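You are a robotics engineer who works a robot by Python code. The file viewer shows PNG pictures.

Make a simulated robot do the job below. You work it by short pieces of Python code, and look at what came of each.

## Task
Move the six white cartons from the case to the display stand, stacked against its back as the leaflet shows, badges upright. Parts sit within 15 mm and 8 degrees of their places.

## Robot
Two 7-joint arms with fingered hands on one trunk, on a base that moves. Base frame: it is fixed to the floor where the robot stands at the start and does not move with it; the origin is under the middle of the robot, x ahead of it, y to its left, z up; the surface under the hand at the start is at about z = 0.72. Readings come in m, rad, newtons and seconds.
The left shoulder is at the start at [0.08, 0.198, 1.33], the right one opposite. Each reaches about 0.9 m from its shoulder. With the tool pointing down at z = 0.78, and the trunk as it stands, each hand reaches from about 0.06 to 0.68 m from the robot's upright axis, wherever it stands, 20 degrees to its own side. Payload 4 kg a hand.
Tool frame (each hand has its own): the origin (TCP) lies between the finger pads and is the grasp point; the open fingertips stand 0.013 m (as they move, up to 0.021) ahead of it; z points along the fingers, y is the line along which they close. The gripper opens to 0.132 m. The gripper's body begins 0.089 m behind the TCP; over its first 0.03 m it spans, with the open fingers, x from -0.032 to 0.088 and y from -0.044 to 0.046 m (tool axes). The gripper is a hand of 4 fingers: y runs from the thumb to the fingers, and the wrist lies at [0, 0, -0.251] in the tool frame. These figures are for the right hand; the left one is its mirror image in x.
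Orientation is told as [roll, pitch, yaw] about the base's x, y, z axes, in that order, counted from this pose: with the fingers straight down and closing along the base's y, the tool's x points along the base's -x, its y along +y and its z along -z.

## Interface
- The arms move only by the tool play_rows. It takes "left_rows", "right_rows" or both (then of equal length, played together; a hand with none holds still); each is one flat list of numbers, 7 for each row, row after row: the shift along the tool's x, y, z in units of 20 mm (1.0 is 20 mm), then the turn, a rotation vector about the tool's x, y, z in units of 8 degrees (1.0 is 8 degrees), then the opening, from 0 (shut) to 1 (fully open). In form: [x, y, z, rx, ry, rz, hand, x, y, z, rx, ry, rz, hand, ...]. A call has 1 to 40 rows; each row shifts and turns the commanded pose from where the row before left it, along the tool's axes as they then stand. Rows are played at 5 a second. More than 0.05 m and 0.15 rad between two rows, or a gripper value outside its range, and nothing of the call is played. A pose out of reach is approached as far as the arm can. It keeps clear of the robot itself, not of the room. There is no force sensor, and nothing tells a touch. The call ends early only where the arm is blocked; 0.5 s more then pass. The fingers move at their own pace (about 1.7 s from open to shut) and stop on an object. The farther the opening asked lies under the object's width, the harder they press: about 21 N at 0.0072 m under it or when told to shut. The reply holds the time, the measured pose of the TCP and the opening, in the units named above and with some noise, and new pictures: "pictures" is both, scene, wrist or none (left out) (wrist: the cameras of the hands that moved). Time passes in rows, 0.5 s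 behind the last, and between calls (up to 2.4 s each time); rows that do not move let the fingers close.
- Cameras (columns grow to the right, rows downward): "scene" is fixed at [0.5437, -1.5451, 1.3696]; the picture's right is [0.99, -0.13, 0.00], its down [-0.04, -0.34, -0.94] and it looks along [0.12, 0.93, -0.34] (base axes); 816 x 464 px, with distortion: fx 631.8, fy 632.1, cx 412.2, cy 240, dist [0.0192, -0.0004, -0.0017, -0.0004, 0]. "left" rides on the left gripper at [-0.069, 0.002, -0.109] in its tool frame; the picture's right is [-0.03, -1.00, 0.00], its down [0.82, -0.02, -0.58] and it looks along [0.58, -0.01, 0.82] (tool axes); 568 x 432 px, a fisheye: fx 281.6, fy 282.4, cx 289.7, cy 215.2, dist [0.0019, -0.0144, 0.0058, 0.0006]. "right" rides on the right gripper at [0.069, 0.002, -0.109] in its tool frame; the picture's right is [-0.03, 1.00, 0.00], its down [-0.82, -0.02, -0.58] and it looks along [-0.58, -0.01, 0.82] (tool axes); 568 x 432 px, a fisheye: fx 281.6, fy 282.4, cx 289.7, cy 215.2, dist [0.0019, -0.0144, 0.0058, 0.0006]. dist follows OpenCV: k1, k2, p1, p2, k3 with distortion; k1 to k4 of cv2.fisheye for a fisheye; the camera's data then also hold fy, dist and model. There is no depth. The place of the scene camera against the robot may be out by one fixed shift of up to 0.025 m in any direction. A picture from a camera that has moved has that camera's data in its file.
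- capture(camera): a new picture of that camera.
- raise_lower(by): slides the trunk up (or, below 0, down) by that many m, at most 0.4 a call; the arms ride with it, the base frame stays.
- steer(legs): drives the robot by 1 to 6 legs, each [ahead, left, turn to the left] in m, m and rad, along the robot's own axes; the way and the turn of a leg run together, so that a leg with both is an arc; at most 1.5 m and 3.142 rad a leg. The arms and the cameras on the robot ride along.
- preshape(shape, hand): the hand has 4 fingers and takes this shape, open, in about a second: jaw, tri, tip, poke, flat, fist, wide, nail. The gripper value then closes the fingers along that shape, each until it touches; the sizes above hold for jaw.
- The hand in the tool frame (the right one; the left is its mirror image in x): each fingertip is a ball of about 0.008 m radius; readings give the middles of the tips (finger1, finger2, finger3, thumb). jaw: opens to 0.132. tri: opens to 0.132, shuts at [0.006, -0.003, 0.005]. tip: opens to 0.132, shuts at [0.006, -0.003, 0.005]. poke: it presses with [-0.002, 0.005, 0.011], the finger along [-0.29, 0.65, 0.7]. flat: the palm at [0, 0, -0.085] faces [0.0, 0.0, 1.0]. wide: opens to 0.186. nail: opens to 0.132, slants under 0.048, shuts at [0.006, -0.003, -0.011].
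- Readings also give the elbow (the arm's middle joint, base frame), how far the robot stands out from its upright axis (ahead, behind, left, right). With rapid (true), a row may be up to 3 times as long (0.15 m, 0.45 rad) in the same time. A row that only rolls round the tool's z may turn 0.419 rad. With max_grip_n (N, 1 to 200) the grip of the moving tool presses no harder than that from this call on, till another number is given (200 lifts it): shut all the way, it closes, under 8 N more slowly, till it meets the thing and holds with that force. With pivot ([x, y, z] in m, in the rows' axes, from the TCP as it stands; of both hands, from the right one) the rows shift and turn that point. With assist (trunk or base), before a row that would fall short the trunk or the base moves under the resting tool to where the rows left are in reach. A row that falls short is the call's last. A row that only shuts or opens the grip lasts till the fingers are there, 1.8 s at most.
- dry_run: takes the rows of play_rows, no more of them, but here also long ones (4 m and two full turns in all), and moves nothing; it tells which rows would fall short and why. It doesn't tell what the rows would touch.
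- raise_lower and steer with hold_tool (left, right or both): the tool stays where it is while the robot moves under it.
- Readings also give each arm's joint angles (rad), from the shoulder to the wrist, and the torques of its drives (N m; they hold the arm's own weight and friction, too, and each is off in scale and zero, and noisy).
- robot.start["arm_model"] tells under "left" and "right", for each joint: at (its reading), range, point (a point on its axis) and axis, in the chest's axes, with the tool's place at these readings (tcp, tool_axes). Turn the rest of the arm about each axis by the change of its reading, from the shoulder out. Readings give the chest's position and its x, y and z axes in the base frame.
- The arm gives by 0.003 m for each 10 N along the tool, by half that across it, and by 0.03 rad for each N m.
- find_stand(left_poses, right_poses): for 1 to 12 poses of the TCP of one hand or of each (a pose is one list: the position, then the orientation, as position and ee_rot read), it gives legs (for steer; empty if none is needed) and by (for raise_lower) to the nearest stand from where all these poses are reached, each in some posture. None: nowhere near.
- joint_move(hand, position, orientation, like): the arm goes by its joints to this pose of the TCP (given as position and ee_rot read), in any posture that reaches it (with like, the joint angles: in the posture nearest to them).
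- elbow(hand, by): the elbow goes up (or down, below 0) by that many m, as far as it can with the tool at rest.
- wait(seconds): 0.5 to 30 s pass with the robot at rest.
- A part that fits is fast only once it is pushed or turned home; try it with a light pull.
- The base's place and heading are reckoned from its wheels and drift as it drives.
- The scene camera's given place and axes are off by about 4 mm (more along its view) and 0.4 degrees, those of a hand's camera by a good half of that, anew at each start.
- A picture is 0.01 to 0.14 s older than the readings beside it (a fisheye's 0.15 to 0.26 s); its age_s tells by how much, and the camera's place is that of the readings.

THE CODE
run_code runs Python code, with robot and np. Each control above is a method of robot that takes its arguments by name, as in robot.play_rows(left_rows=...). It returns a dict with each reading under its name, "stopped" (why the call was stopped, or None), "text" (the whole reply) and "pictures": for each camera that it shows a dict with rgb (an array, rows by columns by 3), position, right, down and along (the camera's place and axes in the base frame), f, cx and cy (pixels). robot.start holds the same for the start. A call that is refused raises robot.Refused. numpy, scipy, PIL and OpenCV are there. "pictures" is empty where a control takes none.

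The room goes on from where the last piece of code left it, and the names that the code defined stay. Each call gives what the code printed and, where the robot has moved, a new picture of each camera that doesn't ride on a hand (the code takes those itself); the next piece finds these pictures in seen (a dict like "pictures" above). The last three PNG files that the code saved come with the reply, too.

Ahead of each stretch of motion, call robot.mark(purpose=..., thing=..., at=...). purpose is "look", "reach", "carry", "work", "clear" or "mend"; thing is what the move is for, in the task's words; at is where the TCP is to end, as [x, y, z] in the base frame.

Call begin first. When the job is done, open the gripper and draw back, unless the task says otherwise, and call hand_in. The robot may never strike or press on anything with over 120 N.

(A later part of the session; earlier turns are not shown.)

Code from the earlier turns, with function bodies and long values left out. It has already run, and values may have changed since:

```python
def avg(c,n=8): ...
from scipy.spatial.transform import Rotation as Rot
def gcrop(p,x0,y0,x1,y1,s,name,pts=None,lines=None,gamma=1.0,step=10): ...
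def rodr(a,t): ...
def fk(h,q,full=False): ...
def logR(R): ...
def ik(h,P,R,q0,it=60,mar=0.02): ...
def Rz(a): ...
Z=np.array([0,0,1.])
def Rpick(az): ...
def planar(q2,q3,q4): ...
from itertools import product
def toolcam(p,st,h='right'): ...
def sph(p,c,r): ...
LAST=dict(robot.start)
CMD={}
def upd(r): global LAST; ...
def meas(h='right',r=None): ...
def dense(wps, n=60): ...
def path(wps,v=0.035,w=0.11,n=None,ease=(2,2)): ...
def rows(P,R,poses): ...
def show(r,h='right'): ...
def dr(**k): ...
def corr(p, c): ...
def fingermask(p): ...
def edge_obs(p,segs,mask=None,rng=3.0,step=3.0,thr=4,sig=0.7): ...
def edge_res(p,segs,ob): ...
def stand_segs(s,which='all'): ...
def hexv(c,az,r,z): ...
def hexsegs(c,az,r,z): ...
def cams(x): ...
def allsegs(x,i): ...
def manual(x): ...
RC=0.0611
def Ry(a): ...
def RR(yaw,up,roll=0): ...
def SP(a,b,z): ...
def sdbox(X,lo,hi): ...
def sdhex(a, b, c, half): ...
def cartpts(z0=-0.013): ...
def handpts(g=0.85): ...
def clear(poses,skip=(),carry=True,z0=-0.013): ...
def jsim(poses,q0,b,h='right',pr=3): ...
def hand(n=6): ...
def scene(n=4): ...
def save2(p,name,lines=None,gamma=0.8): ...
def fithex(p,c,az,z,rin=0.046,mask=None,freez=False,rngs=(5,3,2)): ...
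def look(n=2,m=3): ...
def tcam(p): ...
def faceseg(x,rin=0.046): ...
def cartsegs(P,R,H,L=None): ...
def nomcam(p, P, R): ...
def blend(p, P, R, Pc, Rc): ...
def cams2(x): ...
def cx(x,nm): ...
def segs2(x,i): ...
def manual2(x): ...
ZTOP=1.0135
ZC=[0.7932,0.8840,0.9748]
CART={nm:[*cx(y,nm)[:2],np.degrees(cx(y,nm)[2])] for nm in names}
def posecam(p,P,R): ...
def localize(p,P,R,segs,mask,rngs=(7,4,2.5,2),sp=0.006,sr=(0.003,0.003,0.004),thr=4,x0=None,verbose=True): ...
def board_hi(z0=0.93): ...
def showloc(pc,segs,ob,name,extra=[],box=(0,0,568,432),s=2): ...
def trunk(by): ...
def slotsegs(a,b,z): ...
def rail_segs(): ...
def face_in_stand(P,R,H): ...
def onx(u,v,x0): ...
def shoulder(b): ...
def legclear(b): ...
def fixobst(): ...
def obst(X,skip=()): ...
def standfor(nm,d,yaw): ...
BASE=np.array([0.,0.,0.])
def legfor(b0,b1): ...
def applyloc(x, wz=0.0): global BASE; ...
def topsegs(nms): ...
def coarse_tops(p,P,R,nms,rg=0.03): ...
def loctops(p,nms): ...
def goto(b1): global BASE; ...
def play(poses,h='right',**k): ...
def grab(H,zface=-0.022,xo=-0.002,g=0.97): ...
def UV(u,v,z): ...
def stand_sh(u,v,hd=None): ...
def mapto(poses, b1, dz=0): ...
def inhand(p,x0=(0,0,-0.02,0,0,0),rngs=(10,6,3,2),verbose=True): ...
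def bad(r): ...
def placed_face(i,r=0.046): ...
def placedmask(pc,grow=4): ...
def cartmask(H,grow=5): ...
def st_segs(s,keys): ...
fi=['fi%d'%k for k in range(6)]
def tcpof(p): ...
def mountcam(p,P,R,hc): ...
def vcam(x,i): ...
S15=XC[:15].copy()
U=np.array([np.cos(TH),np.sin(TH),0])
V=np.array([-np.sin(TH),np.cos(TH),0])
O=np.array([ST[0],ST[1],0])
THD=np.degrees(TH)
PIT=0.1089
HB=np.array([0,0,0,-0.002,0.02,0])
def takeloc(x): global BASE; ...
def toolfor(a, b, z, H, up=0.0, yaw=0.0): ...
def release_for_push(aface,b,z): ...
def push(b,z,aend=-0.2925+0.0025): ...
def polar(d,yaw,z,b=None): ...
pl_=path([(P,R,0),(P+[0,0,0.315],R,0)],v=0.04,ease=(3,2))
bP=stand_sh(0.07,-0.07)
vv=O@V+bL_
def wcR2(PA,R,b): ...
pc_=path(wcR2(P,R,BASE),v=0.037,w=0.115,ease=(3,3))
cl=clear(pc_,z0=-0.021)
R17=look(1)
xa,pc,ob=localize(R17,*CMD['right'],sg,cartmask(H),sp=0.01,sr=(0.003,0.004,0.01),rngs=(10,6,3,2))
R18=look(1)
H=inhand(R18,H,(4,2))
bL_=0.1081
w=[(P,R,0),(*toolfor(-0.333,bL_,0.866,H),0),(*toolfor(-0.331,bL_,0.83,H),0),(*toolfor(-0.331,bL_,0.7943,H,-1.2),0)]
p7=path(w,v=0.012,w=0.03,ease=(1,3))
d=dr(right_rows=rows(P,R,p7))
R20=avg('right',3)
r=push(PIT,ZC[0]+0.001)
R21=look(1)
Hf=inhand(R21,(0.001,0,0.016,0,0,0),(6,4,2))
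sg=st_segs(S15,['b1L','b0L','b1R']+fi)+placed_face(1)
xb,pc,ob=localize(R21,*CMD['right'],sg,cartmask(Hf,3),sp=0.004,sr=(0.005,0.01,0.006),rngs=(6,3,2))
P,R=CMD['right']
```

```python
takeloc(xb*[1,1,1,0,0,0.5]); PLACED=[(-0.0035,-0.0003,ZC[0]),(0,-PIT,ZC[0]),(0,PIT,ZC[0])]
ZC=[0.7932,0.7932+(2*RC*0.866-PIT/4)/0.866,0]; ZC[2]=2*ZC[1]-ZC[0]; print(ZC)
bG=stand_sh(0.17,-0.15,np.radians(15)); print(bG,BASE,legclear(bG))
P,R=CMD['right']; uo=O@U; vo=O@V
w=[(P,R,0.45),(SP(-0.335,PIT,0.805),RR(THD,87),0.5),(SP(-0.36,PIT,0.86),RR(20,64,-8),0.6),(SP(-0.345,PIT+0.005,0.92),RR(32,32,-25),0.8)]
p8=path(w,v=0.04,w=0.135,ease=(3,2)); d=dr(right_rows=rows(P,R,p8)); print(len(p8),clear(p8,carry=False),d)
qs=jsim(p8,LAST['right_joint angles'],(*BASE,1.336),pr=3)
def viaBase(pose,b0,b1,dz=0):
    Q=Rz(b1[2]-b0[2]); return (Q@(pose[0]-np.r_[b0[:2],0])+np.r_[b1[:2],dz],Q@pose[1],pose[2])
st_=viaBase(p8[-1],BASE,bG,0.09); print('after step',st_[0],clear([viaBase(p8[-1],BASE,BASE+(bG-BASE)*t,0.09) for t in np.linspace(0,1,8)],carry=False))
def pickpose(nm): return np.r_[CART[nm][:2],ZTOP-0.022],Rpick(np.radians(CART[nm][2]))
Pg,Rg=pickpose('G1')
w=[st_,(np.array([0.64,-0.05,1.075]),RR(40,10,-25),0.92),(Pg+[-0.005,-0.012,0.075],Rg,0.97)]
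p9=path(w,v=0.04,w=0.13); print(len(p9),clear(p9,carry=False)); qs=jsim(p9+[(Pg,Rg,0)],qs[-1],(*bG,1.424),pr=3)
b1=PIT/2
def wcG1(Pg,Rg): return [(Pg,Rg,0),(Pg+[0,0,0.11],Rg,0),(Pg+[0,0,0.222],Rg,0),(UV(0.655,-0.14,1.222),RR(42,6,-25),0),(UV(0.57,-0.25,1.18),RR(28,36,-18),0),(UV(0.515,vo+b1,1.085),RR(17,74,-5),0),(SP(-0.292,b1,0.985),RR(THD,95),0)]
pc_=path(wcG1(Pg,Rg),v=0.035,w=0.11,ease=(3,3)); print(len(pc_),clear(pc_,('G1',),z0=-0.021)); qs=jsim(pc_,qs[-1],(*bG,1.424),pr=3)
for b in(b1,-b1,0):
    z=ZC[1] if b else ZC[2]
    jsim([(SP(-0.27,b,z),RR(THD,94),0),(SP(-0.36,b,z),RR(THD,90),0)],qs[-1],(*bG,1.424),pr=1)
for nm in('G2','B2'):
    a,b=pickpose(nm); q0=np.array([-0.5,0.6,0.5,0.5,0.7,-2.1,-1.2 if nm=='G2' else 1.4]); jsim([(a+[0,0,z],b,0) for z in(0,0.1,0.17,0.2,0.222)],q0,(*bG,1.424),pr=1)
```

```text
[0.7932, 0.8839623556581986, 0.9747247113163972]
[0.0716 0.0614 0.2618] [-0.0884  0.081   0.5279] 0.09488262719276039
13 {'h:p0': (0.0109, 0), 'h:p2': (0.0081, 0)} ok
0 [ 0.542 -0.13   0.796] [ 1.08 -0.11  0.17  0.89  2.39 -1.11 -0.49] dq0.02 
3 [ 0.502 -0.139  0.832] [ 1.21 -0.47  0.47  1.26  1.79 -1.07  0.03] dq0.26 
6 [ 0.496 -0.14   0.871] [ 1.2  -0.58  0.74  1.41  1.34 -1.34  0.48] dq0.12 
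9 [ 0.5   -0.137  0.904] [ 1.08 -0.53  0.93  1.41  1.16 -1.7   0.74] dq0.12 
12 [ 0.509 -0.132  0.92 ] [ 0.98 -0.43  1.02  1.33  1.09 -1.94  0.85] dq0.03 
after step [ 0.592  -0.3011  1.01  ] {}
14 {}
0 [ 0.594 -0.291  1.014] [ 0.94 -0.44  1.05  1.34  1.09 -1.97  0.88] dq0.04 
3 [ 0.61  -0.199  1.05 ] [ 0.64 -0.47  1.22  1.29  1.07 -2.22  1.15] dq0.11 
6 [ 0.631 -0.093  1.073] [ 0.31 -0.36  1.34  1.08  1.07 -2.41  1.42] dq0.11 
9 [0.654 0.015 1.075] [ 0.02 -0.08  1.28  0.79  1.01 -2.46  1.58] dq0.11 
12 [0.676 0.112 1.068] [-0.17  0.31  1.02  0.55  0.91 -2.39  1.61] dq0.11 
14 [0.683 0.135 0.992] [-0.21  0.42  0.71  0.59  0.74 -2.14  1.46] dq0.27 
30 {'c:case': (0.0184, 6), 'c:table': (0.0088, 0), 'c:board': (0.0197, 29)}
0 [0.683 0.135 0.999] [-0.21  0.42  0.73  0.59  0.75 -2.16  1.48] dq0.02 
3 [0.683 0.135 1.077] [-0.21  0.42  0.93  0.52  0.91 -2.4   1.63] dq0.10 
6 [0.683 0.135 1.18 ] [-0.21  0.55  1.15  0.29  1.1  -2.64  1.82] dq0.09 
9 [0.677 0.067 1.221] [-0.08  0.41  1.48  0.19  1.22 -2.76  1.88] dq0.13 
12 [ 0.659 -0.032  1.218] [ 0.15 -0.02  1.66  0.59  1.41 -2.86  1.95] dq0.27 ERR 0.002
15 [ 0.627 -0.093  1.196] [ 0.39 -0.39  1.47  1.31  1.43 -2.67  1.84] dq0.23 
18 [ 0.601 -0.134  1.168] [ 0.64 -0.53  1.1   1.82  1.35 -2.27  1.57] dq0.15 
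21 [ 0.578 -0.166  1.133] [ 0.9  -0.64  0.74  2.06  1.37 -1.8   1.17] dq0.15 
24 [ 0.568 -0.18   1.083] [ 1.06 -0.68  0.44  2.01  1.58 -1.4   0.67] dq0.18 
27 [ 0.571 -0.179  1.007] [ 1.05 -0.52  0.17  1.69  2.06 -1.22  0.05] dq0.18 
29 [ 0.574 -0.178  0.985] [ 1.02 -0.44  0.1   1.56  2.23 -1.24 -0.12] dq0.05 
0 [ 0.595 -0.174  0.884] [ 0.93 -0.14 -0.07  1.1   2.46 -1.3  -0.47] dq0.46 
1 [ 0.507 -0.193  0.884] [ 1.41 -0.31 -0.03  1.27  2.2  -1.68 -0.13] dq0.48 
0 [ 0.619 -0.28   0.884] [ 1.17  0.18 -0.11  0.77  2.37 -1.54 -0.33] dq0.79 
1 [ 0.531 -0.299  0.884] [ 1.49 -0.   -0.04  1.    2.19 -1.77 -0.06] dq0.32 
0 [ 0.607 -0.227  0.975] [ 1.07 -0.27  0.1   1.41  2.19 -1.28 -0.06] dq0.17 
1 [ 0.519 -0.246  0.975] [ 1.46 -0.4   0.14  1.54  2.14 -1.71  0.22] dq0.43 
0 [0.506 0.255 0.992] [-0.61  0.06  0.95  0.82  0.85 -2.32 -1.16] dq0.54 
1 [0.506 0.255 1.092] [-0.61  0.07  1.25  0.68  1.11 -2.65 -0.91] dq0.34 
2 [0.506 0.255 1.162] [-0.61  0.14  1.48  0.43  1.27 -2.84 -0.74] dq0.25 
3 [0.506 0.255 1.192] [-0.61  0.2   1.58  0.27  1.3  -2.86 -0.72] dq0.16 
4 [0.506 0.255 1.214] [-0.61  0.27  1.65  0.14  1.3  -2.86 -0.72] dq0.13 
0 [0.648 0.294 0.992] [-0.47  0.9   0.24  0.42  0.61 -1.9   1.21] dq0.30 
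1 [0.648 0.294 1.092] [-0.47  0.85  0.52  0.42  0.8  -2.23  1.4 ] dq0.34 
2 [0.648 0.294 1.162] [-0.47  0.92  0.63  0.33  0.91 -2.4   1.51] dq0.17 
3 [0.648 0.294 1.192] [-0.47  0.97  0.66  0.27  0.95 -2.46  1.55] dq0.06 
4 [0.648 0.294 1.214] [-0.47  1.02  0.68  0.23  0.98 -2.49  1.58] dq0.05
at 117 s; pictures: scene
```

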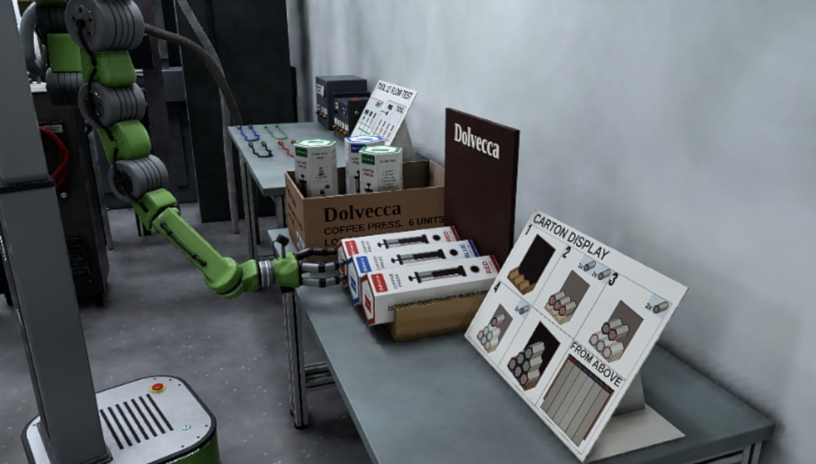

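```python
robot.mark(purpose='clear',thing='red carton in the left groove',at=list(p8[-1][0]))
r=play(p8); assert not bad(r)
robot.mark(purpose='reach',thing='green carton (near row, middle of the case)',at=list(Pg))
trunk(0.09); goto(bG)
P,R=CMD['right']
w=[(P,R,0.8),(np.array([0.64,-0.05,1.075]),RR(40,10,-25),0.92),(Pg+[-0.005,-0.012,0.075],Rg,0.97)]
p9=path(w,v=0.04,w=0.13); d=dr(right_rows=rows(P,R,p9)); print(len(p9),clear(p9,carry=False),d); assert d=='ok'
r=play(p9); assert not bad(r)
R22=look(1); xl=loctops(R22,['G1','B2','G2']); takeloc(xl*[1,1,1,0,0,1]); print(BASE,shoulder(BASE)@np.stack([U,V],1)[:2])
```

```text
stopped None t 120.5 pos [0.5166, -0.1319, 0.9212] rot [0.257, 0.501, -2.094] w 0.1043
  q [0.998, -0.459, 1.025, 1.365, 1.114, -1.965, 0.857] tq [-0.3, 7.12, 11.4, 7.24, 0.67, 0.67, 0.05]
  base [-0.0743, 0.0832, 0.529] chest [-0.0737, 0.0839, 1.3349] trunk [-0.743, 0.097]
  moved-asked [ 0.0037 -0.      0.001 ] [ 0.03  0.05 -0.52] tips [[0.0182, 0.0612, 0.0051], [-0.0181, 0.0602, 0.0053], [-0.0177, -0.0611, 0.005], [0.0186, -0.0614, 0.0058]]
stopped None t 122.0 pos [0.5151, -0.131, 1.0101] rot [0.253, 0.503, -2.092] w 0.1047
  q [0.998, -0.487, 1.077, 1.328, 1.107, -1.951, 0.845] tq [-0.68, 6.4, 11.87, 7.57, 0.66, 0.58, 0.09]
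  base [-0.0743, 0.0832, 0.529] chest [-0.0724, 0.0863, 1.4221] trunk [-0.833, 0.007]
leg [ 0.1405 -0.0798 -0.2661]
stopped None t 124.1 pos [0.599, -0.3094, 1.0101] rot [0.251, 0.503, -2.371] w 0.1047
  q [0.998, -0.487, 1.077, 1.328, 1.108, -1.953, 0.846] tq [-0.4, 6.35, 11.72, 7.59, 0.67, 0.58, -0.03]
  base [0.0885, 0.0596, 0.245] chest [0.0922, 0.0595, 1.4214] trunk [-0.831, 0.009]
asked [0.0716 0.0614 0.2618] reckoned [0.0785 0.0592 0.2499] cmd [ 0.5946 -0.3095  1.01  ]
14 {} ok
stopped None t 128.1 pos [0.6855, 0.1246, 1.0713] rot [-0.004, 0.001, -1.839] w 0.1257
  q [-0.208, 0.295, 1.108, 0.469, 0.908, -2.389, 1.63] tq [-0.45, 15.84, 13.47, 6.68, 0.12, 0.19, -0.01]
  base [0.0883, 0.0597, 0.245] chest [0.0913, 0.0625, 1.42] trunk [-0.831, 0.009]
  moved-asked [-0.0012  0.0022  0.0047] [ 0.11  0.21 -0.14] tips [[0.0186, 0.0717, 0.0051], [-0.0179, 0.0718, 0.0053], [-0.018, -0.0725, 0.0048], [0.0187, -0.0723, 0.0046]]
loc: d(u,v,z) mm [2.7 3.8 6.1] rot deg [ 0.26  0.28 -0.05] sd mm [0.1 0.1 0.1] n 181 res 0.05
[0.0803 0.064  0.249 ] [ 0.1766 -0.1504]
at 129 s; pictures: scene, a.png
```

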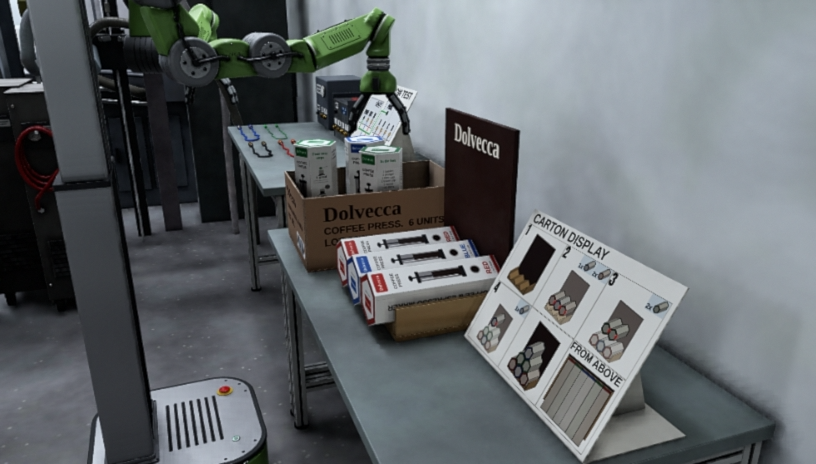

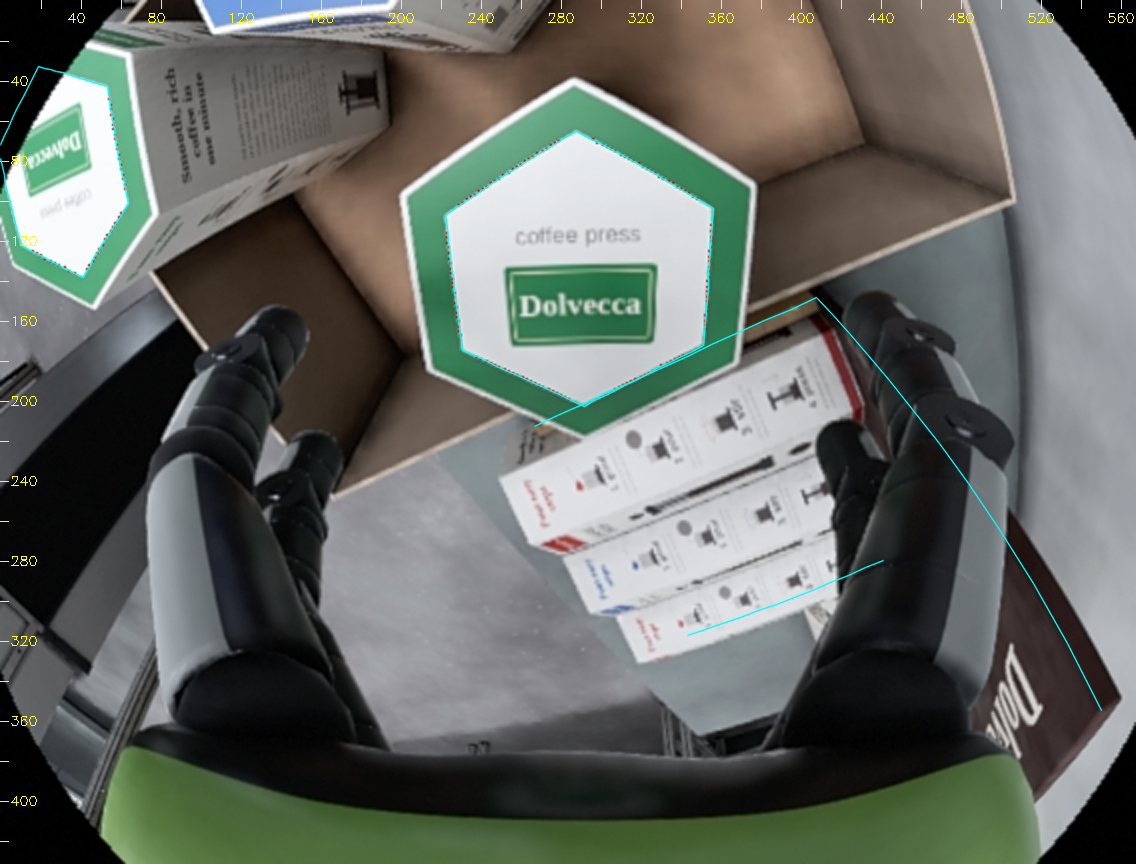

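```python
def descend_and_grab(nm,xo=-0.005):
    P,R=CMD['right']; Pg,Rg=pickpose(nm); Pg=Pg-Rg[:,0]*xo
    w=[(P,R,0.97),(Pg+[0,0,0.045],Rg,0.97),(Pg+[0,0,0.012],Rg,0.97)]
    p=path(w,v=0.02,w=0.1,ease=(1,3)); d=dr(right_rows=rows(P,R,p)); print(len(p),clear(p,(nm,),carry=False),d); assert d=='ok'
    r=play(p); assert not bad(r)
    q=look(1); H=inhand(q,(xo,0,-0.009,0,0,0),rngs=(12,8,4,2))
    assert abs(H[1])<0.004 and abs(H[0]-xo)<0.006 and abs(H[2]+0.009)<0.006
    return grab(H,xo=xo)
H=descend_and_grab('G1')
P,R=CMD['right']
def wcG1(Pg,Rg): return [(Pg,Rg,0),(Pg+[0,0,0.11],Rg,0),(Pg+[0,0,0.222],Rg,0),(UV(0.665,-0.14,1.22),RR(36,10,-28),0),(UV(0.57,-0.255,1.18),RR(25,38,-18),0),(UV(0.51,vo+b1,1.085),RR(17,74,-5),0),(SP(-0.295,b1,0.975),RR(THD,95),0)]
pc_=path(wcG1(P,R),v=0.035,w=0.11,ease=(3,3)); print(len(pc_),clear(pc_,('G1',),z0=-0.021)); qs=jsim(pc_,LAST['right_joint angles'],(*BASE,1.424),pr=3)
print(dr(right_rows=rows(P,R,pc_+[(SP(-0.27,b1,ZC[1]+0.04),RR(THD,94),0),(SP(-0.27,b1,ZC[1]),RR(THD,94),0),(SP(-0.32,b1,ZC[1]),RR(THD,92),0)])))
```

```text
6 {} ok
stopped None t 130.2 pos [0.6895, 0.1358, 1.0015] rot [-0.004, 0.001, -1.839] w 0.1257
  q [-0.225, 0.335, 0.89, 0.513, 0.756, -2.159, 1.494] tq [-0.62, 15.52, 13.39, 7.66, 0.13, 0.13, 0.03]
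  base [0.0883, 0.0597, 0.245] chest [0.0913, 0.0627, 1.42] trunk [-0.831, 0.009]
  moved-asked [-0.0006 -0.0009 -0.0008] [ 0.11  0.21 -0.05] tips [[0.0186, 0.0717, 0.0051], [-0.0179, 0.0718, 0.0053], [-0.018, -0.0725, 0.0048], [0.0187, -0.0723, 0.0046]]
in hand: pos [-0.0053 -0.     -0.0114] rot deg [-0.3  -0.21 -0.06] 150 0.05
stopped None t 133.0 pos [0.6919, 0.1357, 0.989] rot [-0.004, 0.001, -1.839] w 0.0999
  q [-0.225, 0.346, 0.853, 0.513, 0.733, -2.117, 1.468] tq [-0.52, 16.04, 13.98, 7.58, -0.13, 0.21, 0.0]
  base [0.0883, 0.0597, 0.245] chest [0.0913, 0.0627, 1.42] trunk [-0.831, 0.009]
  moved-asked [ 0.0024  0.0002 -0.002 ] [ 0.11  0.21 -0.06] tips [[0.0181, 0.0568, 0.0051], [-0.018, 0.057, 0.0048], [-0.0175, -0.0582, 0.0047], [0.019, -0.0582, 0.0053]]
in hand: pos [-0.0067 -0.0008 -0.0223] rot deg [-0.37 -1.21 -0.07] 149 0.09
29 {'c:case': (0.0225, 0), 'c:table': (0.0103, 0), 'c:board': (0.0227, 28)}
0 [0.685 0.14  1.   ] [-0.23  0.38  0.84  0.5   0.73 -2.12  1.46] dq0.03 
3 [0.685 0.14  1.079] [-0.23  0.4   1.03  0.42  0.87 -2.35  1.6 ] dq0.09 
6 [0.685 0.14  1.183] [-0.23  0.54  1.23  0.2   1.05 -2.59  1.79] dq0.09 
9 [0.682 0.069 1.219] [-0.09  0.35  1.55  0.18  1.14 -2.66  1.82] dq0.13 
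12 [ 0.669 -0.032  1.216] [ 0.15 -0.1   1.66  0.71  1.3  -2.71  1.87] dq0.25 
15 [ 0.628 -0.102  1.193] [ 0.42 -0.55  1.54  1.37  1.26 -2.43  1.67] dq0.21 
18 [ 0.596 -0.145  1.162] [ 0.7  -0.75  1.2   1.82  1.25 -2.02  1.38] dq0.14 
21 [ 0.57  -0.174  1.121] [ 0.99 -0.84  0.86  1.97  1.42 -1.63  0.94] dq0.16 
24 [ 0.563 -0.181  1.057] [ 1.11 -0.78  0.55  1.81  1.76 -1.35  0.41] dq0.20 
27 [ 0.57  -0.179  0.982] [ 1.06 -0.55  0.29  1.46  2.21 -1.3  -0.09] dq0.11 
28 [ 0.571 -0.179  0.975] [ 1.05 -0.52  0.27  1.42  2.26 -1.31 -0.14] dq0.05 
ok
at 133 s; pictures: scene, a.png
```

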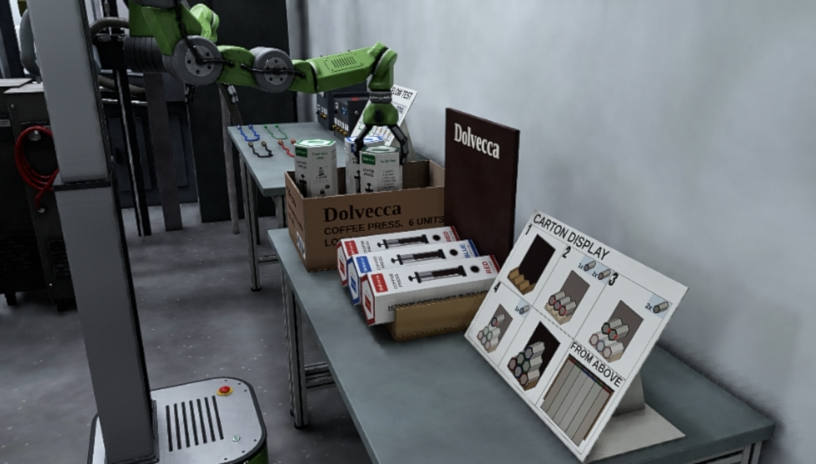

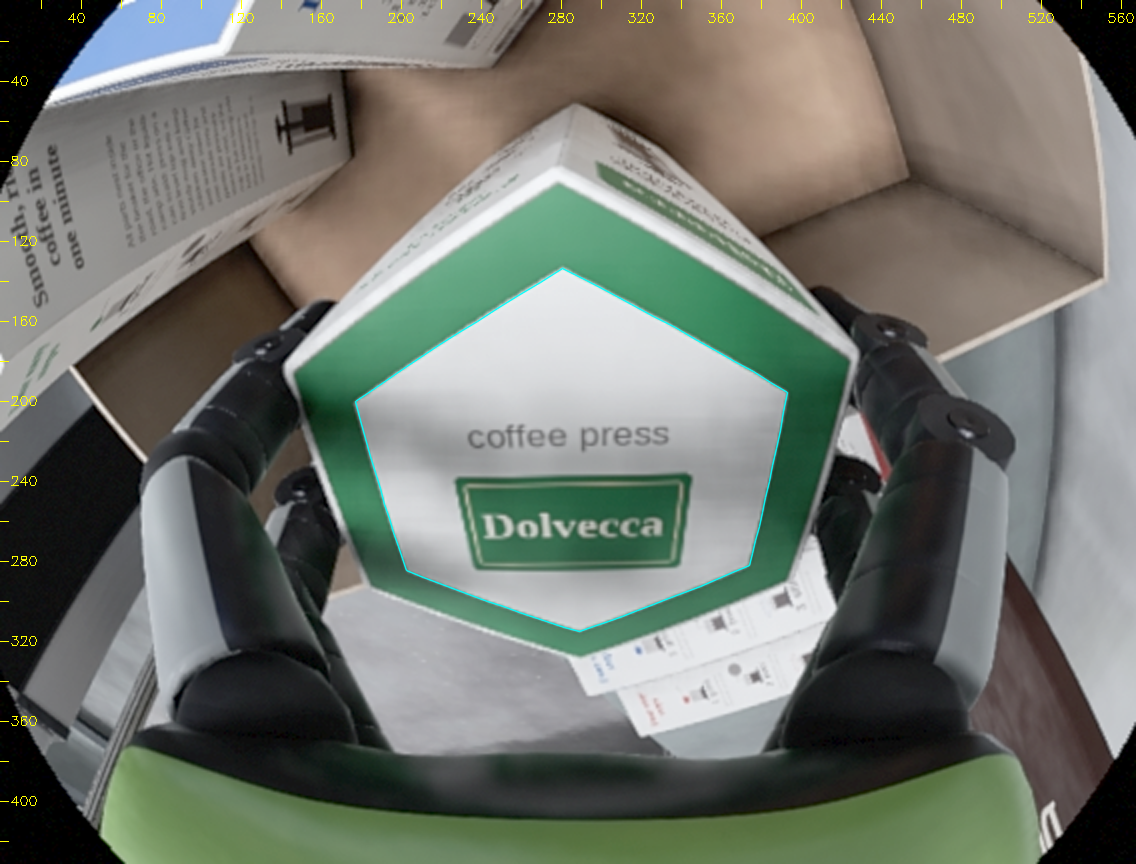

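```python
robot.mark(purpose='carry',thing='green carton to the left notch of the second row',at=list(SP(-0.268,b1,ZC[1])))
r=play(pc_); assert not bad(r); CART.pop('G1')
R23=look(1); H=inhand(R23,H+[0.002,0,0,0,-0.09,0],(14,8,4,2))
def loc_stack(p,Hm,rngs=(9,6,3,2),sp=0.008,sr=(0.003,0.005,0.008),keys=('b1L','b2L','b1R','b2R','top','fbL','fbM','fbR'),name='a.png'):
    sg=st_segs(S15,list(keys))+sum([placed_face(i) for i in range(len(PLACED))],[])
    x,pc,ob=localize(p,*CMD['right'],sg,cartmask(Hm,4),sp=sp,sr=sr,rngs=rngs); showloc(pc,sg,ob,name)
    P,R=CMD['right']; return x,(P+x[:3],Rot.from_rotvec(x[3:]).as_matrix()@R)
xa,pose=loc_stack(R23,H,keys=('b1L','b2L','b1R','b2R','top')); face_in_stand(*pose,H+HB)
```

```text
time: 137.5
left_position: [0.1779, 0.6808, 1.0841]
left_ee_rot: [0.001, 0.001, 1.448]
left_gripper_width: 0.1318
left_shape: jaw
left_fingertips: [[-0.0176, 0.0739, 0.0042], [0.0181, 0.0742, 0.0049], [0.0174, -0.074, 0.0049], [-0.0179, -0.0739, 0.005]]
left_joint angles: [1.182, -0.314, 1.585, 0.723, 2.039, 2.648, -2.656]
left_joint torques: [-0.21, 8.55, 11.03, 5.07, -0.16, -0.01, -0.05]
left_elbow: [0.1345, 0.3926, 1.2442]
right_position: [0.6071, -0.1451, 1.1606]
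right_ee_rot: [0.237, 0.726, -2.387]
right_gripper_width: 0.0991
right_shape: jaw
right_fingertips: [[0.0181, 0.0568, 0.0051], [-0.018, 0.057, 0.0048], [-0.0175, -0.0582, 0.0047], [0.019, -0.0582, 0.0053]]
right_joint angles: [0.672, -0.742, 1.265, 1.777, 1.26, -2.114, 1.45]
right_joint torques: [4.01, -0.44, 13.27, 8.52, 1.27, 1.84, 0.06]
right_elbow: [0.2169, -0.1109, 1.1667]
right joints allow a turn about the tool's z of: [0.0, -5.061]
trunk travel left (down, up): [-0.829, 0.011]
robot x, y, heading: [0.0883, 0.0597, 0.245]
stands out: [0.499, 0.275, 0.672, 0.412]
chest position: [0.0916, 0.0617, 1.4187]
chest axes: [[0.9689, 0.2476, -0.0017], [-0.2476, 0.9689, -0.0003], [0.0016, 0.0008, 1.0]]
stopped in row 20 (right hand): the arm was blocked; the commanded pose is now the measured one
stopped stopped in row 20 (right hand): the arm was blocked; the commanded pose is now the measured one t 137.5 pos [0.6071, -0.1451, 1.1606] rot [0.237, 0.726, -2.387] w 0.0991
  q [0.672, -0.742, 1.265, 1.777, 1.26, -2.114, 1.45] tq [4.01, -0.44, 13.27, 8.52, 1.27, 1.84, 0.06]
  base [0.0883, 0.0597, 0.245] chest [0.0916, 0.0617, 1.4187] trunk [-0.829, 0.011]
  moved-asked [0.0324 0.0367 0.1895] [-29.8   44.39  15.99] tips [[0.0181, 0.0568, 0.0051], [-0.018, 0.057, 0.0048], [-0.0175, -0.0582, 0.0047], [0.019, -0.0582, 0.0053]]
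Traceback (most recent call last):
  File "code60", line 3, in <module>
    r=play(pc_); assert not bad(r); CART.pop('G1')
                        ^^^^^^^^^^
AssertionError
at 137 s; pictures: scene
```

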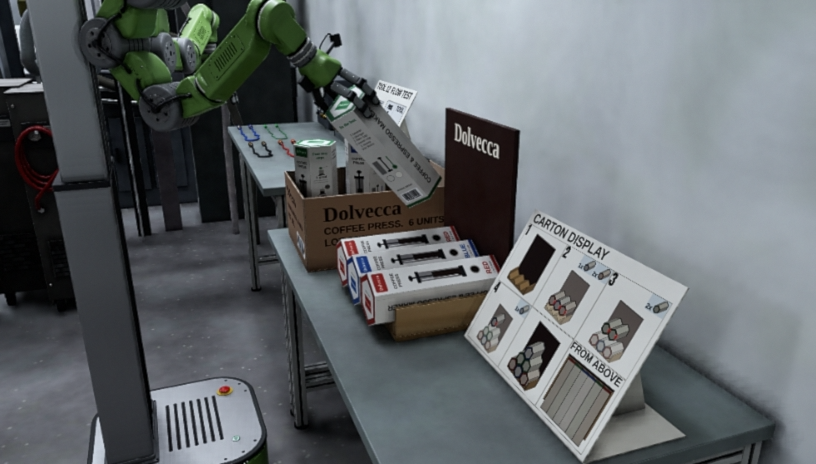

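```python
CART.pop('G1',None)
Sb=scene(6); gcrop(Sb,20,0,300,160,5,'a.png',gamma=0.7)
Rb=avg('right',3); Hb=inhand(Rb,H+[0.001,0,0,0,-0.05,0],(14,8,4,2)); save2(tcam(Rb),'b.png',faceseg(Hb))
print([ (i,pc_[i][0].round(3)) for i in range(16,21)])
for i in range(15,24): print(i,qs[i].round(2))
print(fk('right',LAST['right_joint angles'],True)[2])
```

```text
in hand: pos [-0.0055 -0.0006 -0.022 ] rot deg [-0.11 -3.56 -0.14] 150 0.09
[(16, array([ 0.616, -0.119,  1.184])), (17, array([ 0.606, -0.133,  1.174])), (18, array([ 0.596, -0.145,  1.162])), (19, array([ 0.586, -0.157,  1.15 ])), (20, array([ 0.577, -0.166,  1.136]))]
15 [ 0.42 -0.55  1.54  1.37  1.26 -2.43  1.67]
16 [ 0.51 -0.64  1.44  1.55  1.25 -2.3   1.59]
17 [ 0.6  -0.7   1.32  1.7   1.24 -2.17  1.49]
18 [ 0.7  -0.75  1.2   1.82  1.25 -2.02  1.38]
19 [ 0.8  -0.8   1.08  1.91  1.29 -1.88  1.24]
20 [ 0.9  -0.83  0.97  1.96  1.34 -1.75  1.1 ]
21 [ 0.99 -0.84  0.86  1.97  1.42 -1.63  0.94]
22 [ 1.06 -0.84  0.76  1.95  1.52 -1.53  0.78]
23 [ 1.1  -0.83  0.66  1.9   1.63 -1.43  0.61]
[[ 0.0784 -0.1978  0.1002]
 [ 0.0785 -0.1978  0.0002]
 [-0.0102 -0.1271 -0.1237]
 [ 0.0801 -0.1988 -0.2511]
 [ 0.1558 -0.259  -0.2129]
 [ 0.2767 -0.3554 -0.0745]
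 [ 0.3242 -0.348  -0.1254]]
at 137 s; pictures: a.png, b.png
```

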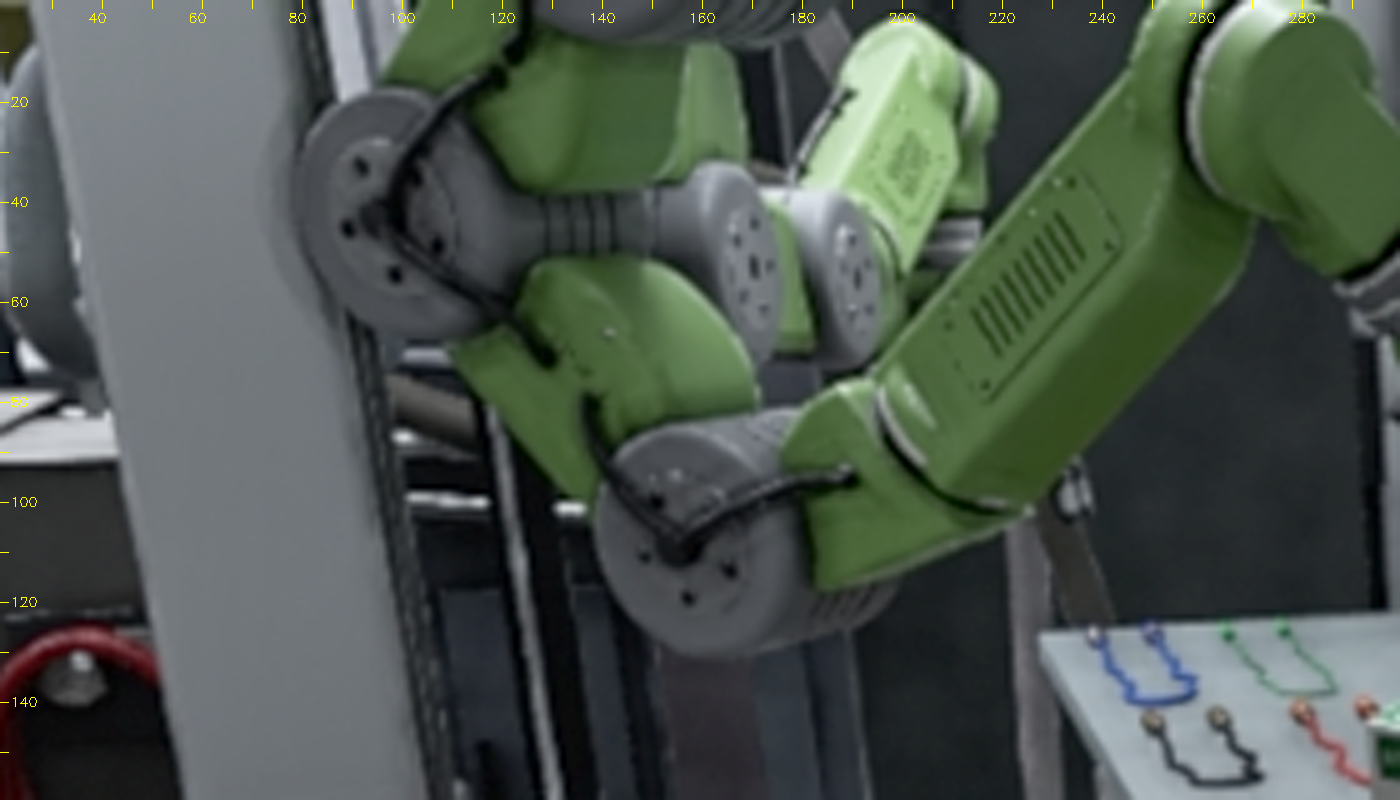

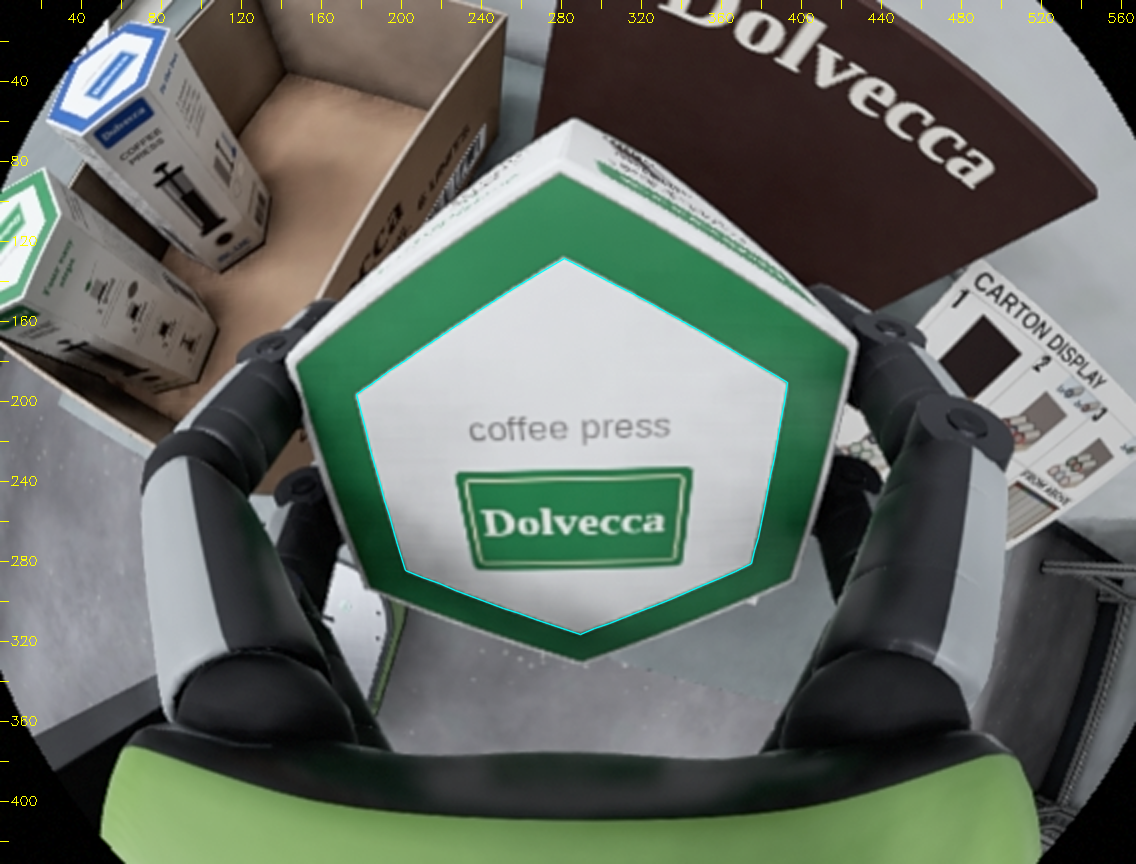

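```python
# my world pose of the tool from the reading
off=np.array([-0.0055,0.0010,0.0015])
Pm,Rm=meas(); CMD['right']=(Pm+off,Rm)
def colclear(q):
    # distance of the j3 housing (cylinder r 0.06, half width 0.07) to the column's front corner region
    p,A,pts,axs=fk('right',q,True); c=pts[2]; a=axs[2]; b=np.cross(a,Z)
    X=np.array([c+a*s+b*t for s in np.linspace(-0.07,0.07,8) for t in(-0.06,0.06)])
    return sdbox(X,np.array([-0.3,-0.14,-1]),np.array([-0.085,0.14,1])).min()
q0=np.array(LAST['right_joint angles']); print('now',colclear(q0),'R2 carry',colclear([1.06,-0.82,1.22,1.35,1.34,-1.13,0.5]),colclear([0.97,-0.73,1.46,1.28,1.12,-1.47,0.73]),'R1',colclear([1.03,-0.58,1,1,1,1,1]))
Pc,Rc=fk('right',q0); q=q0.copy(); fam=[]
for j2 in np.arange(-0.70,-0.1,0.1):
    for k in range(6):
        q[1]=j2; q,e=ik('right',Pc,Rc,q,mar=0)
    fam.append(q.copy()); print(q.round(2),round(e,4),'elbow z',fk('right',q,True)[2][3][2].round(3),'col',colclear(q).round(3))
P,R=CMD['right']
w=[(P,R,0),(UV(0.515,vo+b1,1.075),RR(17,72,-5),0),(SP(-0.295,b1,0.975),RR(THD,95),0)]
pc_=path(w,v=0.035,w=0.11,ease=(2,3)); print(len(pc_),clear(pc_,z0=-0.022))
for qq in (fam[2],fam[3],fam[4]):
    o=jsim(pc_,qq,(*BASE,1.421),pr=0); print(qq.round(2),np.round([colclear(a) for a in o],3),o[-1].round(2))
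```

```text
now -0.0032588821822813058 R2 carry 0.013211679775050597 0.008675220313464058 R1 0.025382038637859247
[ 0.67 -0.71  1.22  1.8   1.28 -2.14  1.47] 0.0 elbow z -0.256 col 0.0
[ 0.67 -0.62  1.12  1.87  1.32 -2.2   1.54] 0.0 elbow z -0.267 col 0.009
[ 0.67 -0.53  1.    1.94  1.37 -2.27  1.61] 0.0 elbow z -0.278 col 0.02
[ 0.67 -0.43  0.87  2.02  1.42 -2.34  1.68] 0.0 elbow z -0.289 col 0.034
[ 0.67 -0.34  0.74  2.11  1.48 -2.41  1.75] 0.0 elbow z -0.299 col 0.049
[ 0.67 -0.24  0.6   2.19  1.54 -2.48  1.83] 0.0 elbow z -0.308 col 0.065
12 {'c:board': (0.0237, 11)}
[ 0.67 -0.53  1.    1.94  1.37 -2.27  1.61] [0.022 0.012 0.01  0.013 0.018 0.023 0.026 0.029 0.033 0.036 0.039 0.04 ] [ 1.05 -0.41  0.03  1.58  2.24 -1.3  -0.11]
[ 0.67 -0.43  0.87  2.02  1.42 -2.34  1.68] [0.036 0.026 0.019 0.021 0.025 0.028 0.031 0.034 0.037 0.04  0.042 0.044] [ 1.05 -0.36 -0.07  1.63  2.24 -1.3  -0.1 ]
[ 0.67 -0.34  0.74  2.11  1.48 -2.41  1.75] [0.051 0.042 0.032 0.029 0.031 0.034 0.035 0.038 0.041 0.044 0.046 0.047] [ 1.05 -0.31 -0.17  1.69  2.24 -1.3  -0.1 ]
at 137 s; pictures: none, as the robot has not moved
```

```python
robot.mark(purpose='mend',thing='take the elbow off the trunk column while holding the green carton',at=list(CMD['right'][0]))
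r=upd(robot.elbow(hand='right',by=-0.05)); show(r); print([ (k,v) for k,v in r.items() if 'allow' in k or 'short' in k or 'elbow' in k])
Pm,Rm=meas(); print(Pm+off-CMD['right'][0]); CMD['right']=(Pm+off,Rm)
P,R=CMD['right']
w=[(P,R,0),(UV(0.515,vo+b1,1.075),RR(17,72,-5),0),(SP(-0.297,b1,0.975),RR(THD,95),0)]
pc_=path(w,v=0.03,w=0.095,ease=(3,3)); print(len(pc_),clear(pc_,z0=-0.022),dr(right_rows=rows(P,R,pc_)))
o=jsim(pc_,LAST['right_joint angles'],(*BASE,1.421),pr=0); print(np.round([colclear(a) for a in o],3),o[-1].round(2))
```

```text
stopped stopped (right hand): the arm was blocked; the commanded pose is now the measured one t 138.2 pos [0.6065, -0.1457, 1.1607] rot [0.237, 0.728, -2.385] w 0.0991
  q [0.674, -0.724, 1.23, 1.794, 1.264, -2.112, 1.447] tq [-0.07, 5.46, 12.78, 8.82, 1.25, 1.93, -0.01]
  base [0.0883, 0.0597, 0.245] chest [0.092, 0.0624, 1.4224] trunk [-0.829, 0.011]
[('left_elbow', [0.1345, 0.3882, 1.2419]), ('right_elbow', [0.2169, -0.1109, 1.1667])]
[-0.0006 -0.0006  0.0001]
14 {'c:board': (0.0248, 8)} ok
[ 0.    -0.003 -0.01  -0.006 -0.001  0.005  0.011  0.015  0.019  0.022  0.026  0.029  0.031  0.033] [ 1.06 -0.52  0.25  1.45  2.25 -1.32 -0.12]
at 138 s; pictures: scene
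```

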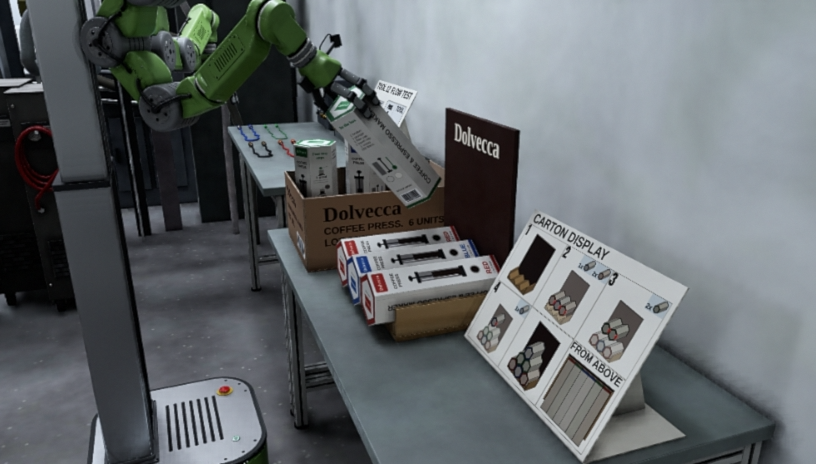

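```python
r=upd(robot.elbow(hand='right',by=-0.05)); show(r); print([ (k,v) for k,v in r.items() if 'allow' in k or 'short' in k or 'elbow' in k])
Pm,Rm=meas(); print(Pm+off-CMD['right'][0]); CMD['right']=(Pm+off,Rm)
P,R=CMD['right']
w=[(P,R,0),(UV(0.515,vo+b1,1.075),RR(17,72,-5),0),(SP(-0.297,b1,0.975),RR(THD,95),0)]
pc_=path(w,v=0.03,w=0.095,ease=(3,3)); print(len(pc_),clear(pc_,z0=-0.022),dr(right_rows=rows(P,R,pc_)))
o=jsim(pc_,LAST['right_joint angles'],(*BASE,1.421),pr=0); print(np.round([colclear(a) for a in o],3),o[-1].round(2))
```

```text
stopped None t 139.7 pos [0.6064, -0.1455, 1.1611] rot [0.237, 0.728, -2.385] w 0.0991
  q [0.674, -0.641, 1.14, 1.855, 1.314, -2.189, 1.522] tq [-0.66, 6.18, 12.84, 8.42, 1.18, 1.89, 0.03]
  base [0.0883, 0.0597, 0.245] chest [0.0929, 0.0621, 1.419] trunk [-0.828, 0.012]
[('left_elbow', [0.1335, 0.3873, 1.2431]), ('right_elbow', [0.2264, -0.1164, 1.1544])]
[-0.0001  0.0002  0.0004]
14 {'c:board': (0.0248, 8)} ok
[ 0.009  0.004 -0.003  0.     0.005  0.01   0.015  0.019  0.022  0.026  0.029  0.032  0.035  0.036] [ 1.06 -0.48  0.16  1.51  2.25 -1.31 -0.11]
at 140 s; pictures: scene
```

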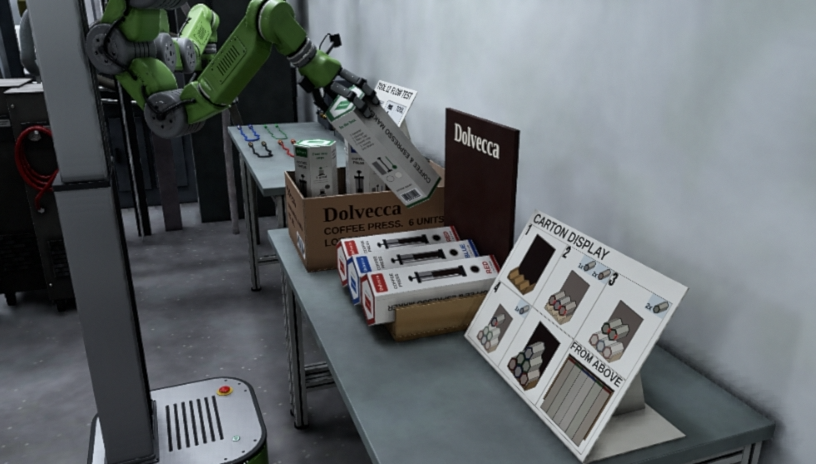

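```python
print(r['text'][-400:])
print(P@U,P@V,P[2],R[:,2])
best=[]
for u,v,z,yw,up in product((0.53,0.55,0.57),(-0.30,-0.33),(1.04,1.07,1.10),(8,17),(55,65)):
    w=[(P,R,0),(UV(u,v,z),RR(yw,up,-6),0),(SP(-0.297,b1,0.975),RR(THD,95),0)]
    pp=path(w,v=0.03,w=0.095,ease=(3,3)); cl=clear(pp,z0=-0.022); o=jsim(pp,LAST['right_joint angles'],(*BASE,1.421),pr=0); cc=[colclear(a) for a in o]
    best.append((min(cc[2:]),min(x[0] for x in cl.values()),(u,v,z,yw,up),len(pp),np.round(cc[:7],3),o[-1].round(2)))
for b_ in sorted([b_ for b_ in best if b_[1]>0.02],key=lambda x:-x[0])[:8]: print(b_)
```

```text
14, 1.855, 1.314, -2.189, 1.522]
right_joint torques: [-0.66, 6.18, 12.84, 8.42, 1.18, 1.89, 0.03]
right_elbow: [0.2264, -0.1164, 1.1544]
trunk travel left (down, up): [-0.828, 0.012]
robot x, y, heading: [0.0883, 0.0597, 0.245]
stands out: [0.499, 0.275, 0.672, 0.413]
chest position: [0.0929, 0.0621, 1.419]
chest axes: [[0.9689, 0.2476, -0.0015], [-0.2476, 0.9689, -0.0003], [0.0013, 0.0007, 1.0]]
0.5549580464019205 -0.2719974756018223 1.1626 [ 0.6315  0.2732 -0.7256]
(np.float64(0.003664857897709095), 0.0206, (0.53, -0.33, 1.1, 17, 55), 14, array([0.01 , 0.003, 0.004, 0.01 , 0.013, 0.015, 0.019]), array([ 1.06, -0.48,  0.16,  1.5 ,  2.25, -1.32, -0.11]))
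(np.float64(0.001980990492368759), 0.0201, (0.53, -0.33, 1.07, 17, 55), 15, array([0.01 , 0.006, 0.002, 0.007, 0.012, 0.015, 0.018]), array([ 1.06, -0.48,  0.16,  1.5 ,  2.25, -1.32, -0.11]))
(np.float64(-0.0014670428229012766), 0.0202, (0.53, -0.3, 1.07, 17, 55), 15, array([ 0.009,  0.008, -0.001, -0.001,  0.001,  0.004,  0.007]), array([ 1.06, -0.46,  0.12,  1.52,  2.24, -1.31, -0.11]))
(np.float64(-0.0017029891065651476), 0.0203, (0.53, -0.33, 1.1, 8, 55), 16, array([ 0.009,  0.01 ,  0.004, -0.002, -0.001,  0.001,  0.002]), array([ 1.06, -0.45,  0.09,  1.54,  2.24, -1.31, -0.11]))
(np.float64(-0.00278119498763936), 0.0204, (0.53, -0.3, 1.1, 17, 55), 14, array([ 0.009,  0.006, -0.003, -0.001,  0.001,  0.004,  0.007]), array([ 1.06, -0.46,  0.12,  1.53,  2.24, -1.31, -0.11]))
(np.float64(-0.009303175239915792), 0.0203, (0.53, -0.3, 1.07, 8, 55), 16, array([ 0.009,  0.008,  0.006,  0.003, -0.002, -0.008, -0.009]), array([ 1.06, -0.43,  0.05,  1.57,  2.24, -1.31, -0.1 ]))
(np.float64(-0.010337587084326541), 0.0203, (0.53, -0.3, 1.1, 8, 55), 16, array([ 0.009,  0.008,  0.006,  0.003, -0.002, -0.009, -0.01 ]), array([ 1.06, -0.42,  0.05,  1.57,  2.24, -1.31, -0.1 ]))
at 140 s; pictures: none, as the robot has not moved
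```

```python
best=[]
for u,v,z,yw,up in product((0.53,0.545),(-0.31,-0.345),(1.06,1.10,1.13),(25,33,41),(50,60)):
    w=[(P,R,0),(UV(u,v,z),RR(yw,up,-12),0),(UV(0.505,(v-0.302)/2,1.0),RR((yw+THD)/2,83,-3),0),(SP(-0.297,b1,0.975),RR(THD,95),0)]
    pp=path(w,v=0.03,w=0.095,ease=(3,3)); cl=clear(pp,z0=-0.022)
    if min(x[0] for x in cl.values())<0.02: continue
    o=jsim(pp,LAST['right_joint angles'],(*BASE,1.421),pr=0); cc=[colclear(a) for a in o]
    best.append((round(min(cc[2:]),4),min(x[0] for x in cl.values()),(u,v,z,yw,up),len(pp),np.round(cc[:9],3)))
for b_ in sorted(best,key=lambda x:-x[0])[:14]: print(b_)
```

```text
(np.float64(0.0161), 0.0245, (0.545, -0.345, 1.1, 41, 50), 17, array([0.012, 0.007, 0.016, 0.029, 0.039, 0.041, 0.042, 0.044, 0.046]))
(np.float64(0.0158), 0.0257, (0.545, -0.345, 1.13, 41, 50), 17, array([0.012, 0.007, 0.016, 0.029, 0.038, 0.04 , 0.041, 0.043, 0.045]))
(np.float64(0.0154), 0.0257, (0.53, -0.345, 1.13, 33, 60), 15, array([0.01 , 0.005, 0.015, 0.029, 0.037, 0.041, 0.043, 0.045, 0.047]))
(np.float64(0.0148), 0.0257, (0.53, -0.345, 1.13, 41, 50), 17, array([0.011, 0.005, 0.015, 0.028, 0.037, 0.04 , 0.042, 0.044, 0.047]))
(np.float64(0.0148), 0.0257, (0.545, -0.345, 1.13, 33, 50), 16, array([0.012, 0.007, 0.015, 0.027, 0.033, 0.035, 0.037, 0.04 , 0.043]))
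(np.float64(0.0144), 0.0257, (0.545, -0.31, 1.13, 33, 50), 15, array([0.011, 0.005, 0.014, 0.021, 0.024, 0.028, 0.032, 0.036, 0.04 ]))
(np.float64(0.0143), 0.0257, (0.53, -0.345, 1.1, 33, 60), 15, array([0.011, 0.004, 0.014, 0.028, 0.037, 0.041, 0.044, 0.046, 0.048]))
(np.float64(0.0137), 0.0248, (0.53, -0.345, 1.1, 41, 50), 18, array([0.012, 0.005, 0.014, 0.026, 0.037, 0.04 , 0.042, 0.044, 0.046]))
(np.float64(0.0134), 0.0225, (0.545, -0.345, 1.06, 41, 60), 17, array([0.012, 0.006, 0.013, 0.025, 0.037, 0.045, 0.047, 0.048, 0.049]))
(np.float64(0.0133), 0.0257, (0.53, -0.31, 1.13, 33, 50), 15, array([0.01 , 0.004, 0.013, 0.021, 0.025, 0.029, 0.033, 0.037, 0.04 ]))
(np.float64(0.0133), 0.0257, (0.53, -0.345, 1.13, 33, 50), 16, array([0.011, 0.004, 0.013, 0.026, 0.033, 0.036, 0.039, 0.042, 0.045]))
(np.float64(0.013), 0.0224, (0.545, -0.345, 1.1, 41, 60), 17, array([0.011, 0.006, 0.013, 0.025, 0.036, 0.043, 0.045, 0.046, 0.047]))
(np.float64(0.0129), 0.0229, (0.53, -0.345, 1.06, 41, 60), 17, array([0.011, 0.005, 0.013, 0.025, 0.036, 0.045, 0.048, 0.049, 0.05 ]))
(np.float64(0.0128), 0.0224, (0.545, -0.345, 1.13, 41, 60), 17, array([0.011, 0.006, 0.013, 0.025, 0.035, 0.042, 0.044, 0.044, 0.046]))
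at 140 s; pictures: none, as the robot has not moved
```

```python
zt=R[:,2]; yw0=np.degrees(np.arctan2(zt[1],zt[0])); up0=np.degrees(np.arccos(-zt[2])); ro0=np.degrees(logR(RR(yw0,up0).T@R)[2]); print(yw0,up0,ro0)
w=[(P,R,0),(UV(0.556,-0.300,1.150),RR(30,up0,ro0+2),0),(UV(0.54,-0.33,1.095),RR(34,56,-12),0),(UV(0.508,-0.315,1.005),RR(22,83,-3),0),(SP(-0.297,b1,0.975),RR(THD,95),0)]
pc_=path(w,v=0.03,w=0.095,ease=(3,3)); print(len(pc_),clear(pc_,z0=-0.022),dr(right_rows=rows(P,R,pc_)))
o=jsim(pc_,LAST['right_joint angles'],(*BASE,1.421),pr=2); print(np.round([colclear(a) for a in o],3))
```

```text
23.398123137647733 43.477941106968885 -14.757333436866768
16 {'c:board': (0.0257, 15)} ok
0 [ 0.603 -0.15   1.161] [ 0.69 -0.6   1.14  1.8   1.34 -2.2   1.5 ] dq0.05 
2 [ 0.608 -0.18   1.142] [ 0.82 -0.52  1.12  1.66  1.5  -2.24  1.36] dq0.09 
4 [ 0.6   -0.204  1.101] [ 1.   -0.49  0.91  1.64  1.62 -2.07  1.02] dq0.17 
6 [ 0.587 -0.203  1.062] [ 1.1  -0.53  0.74  1.64  1.71 -1.9   0.73] dq0.13 
8 [ 0.573 -0.201  1.035] [ 1.17 -0.58  0.63  1.62  1.8  -1.75  0.54] dq0.09 
10 [ 0.565 -0.198  1.011] [ 1.21 -0.6   0.52  1.56  1.91 -1.62  0.37] dq0.09 
12 [ 0.565 -0.19   0.989] [ 1.17 -0.58  0.41  1.47  2.07 -1.47  0.12] dq0.14 
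14 [ 0.568 -0.181  0.977] [ 1.08 -0.56  0.33  1.41  2.23 -1.34 -0.09] dq0.09 
15 [ 0.569 -0.179  0.975] [ 1.06 -0.56  0.32  1.4   2.26 -1.32 -0.13] dq0.04 
[0.012 0.01  0.015 0.023 0.029 0.033 0.036 0.038 0.04  0.042 0.043 0.043 0.04  0.035 0.032 0.03 ]
at 140 s; pictures: scene
```

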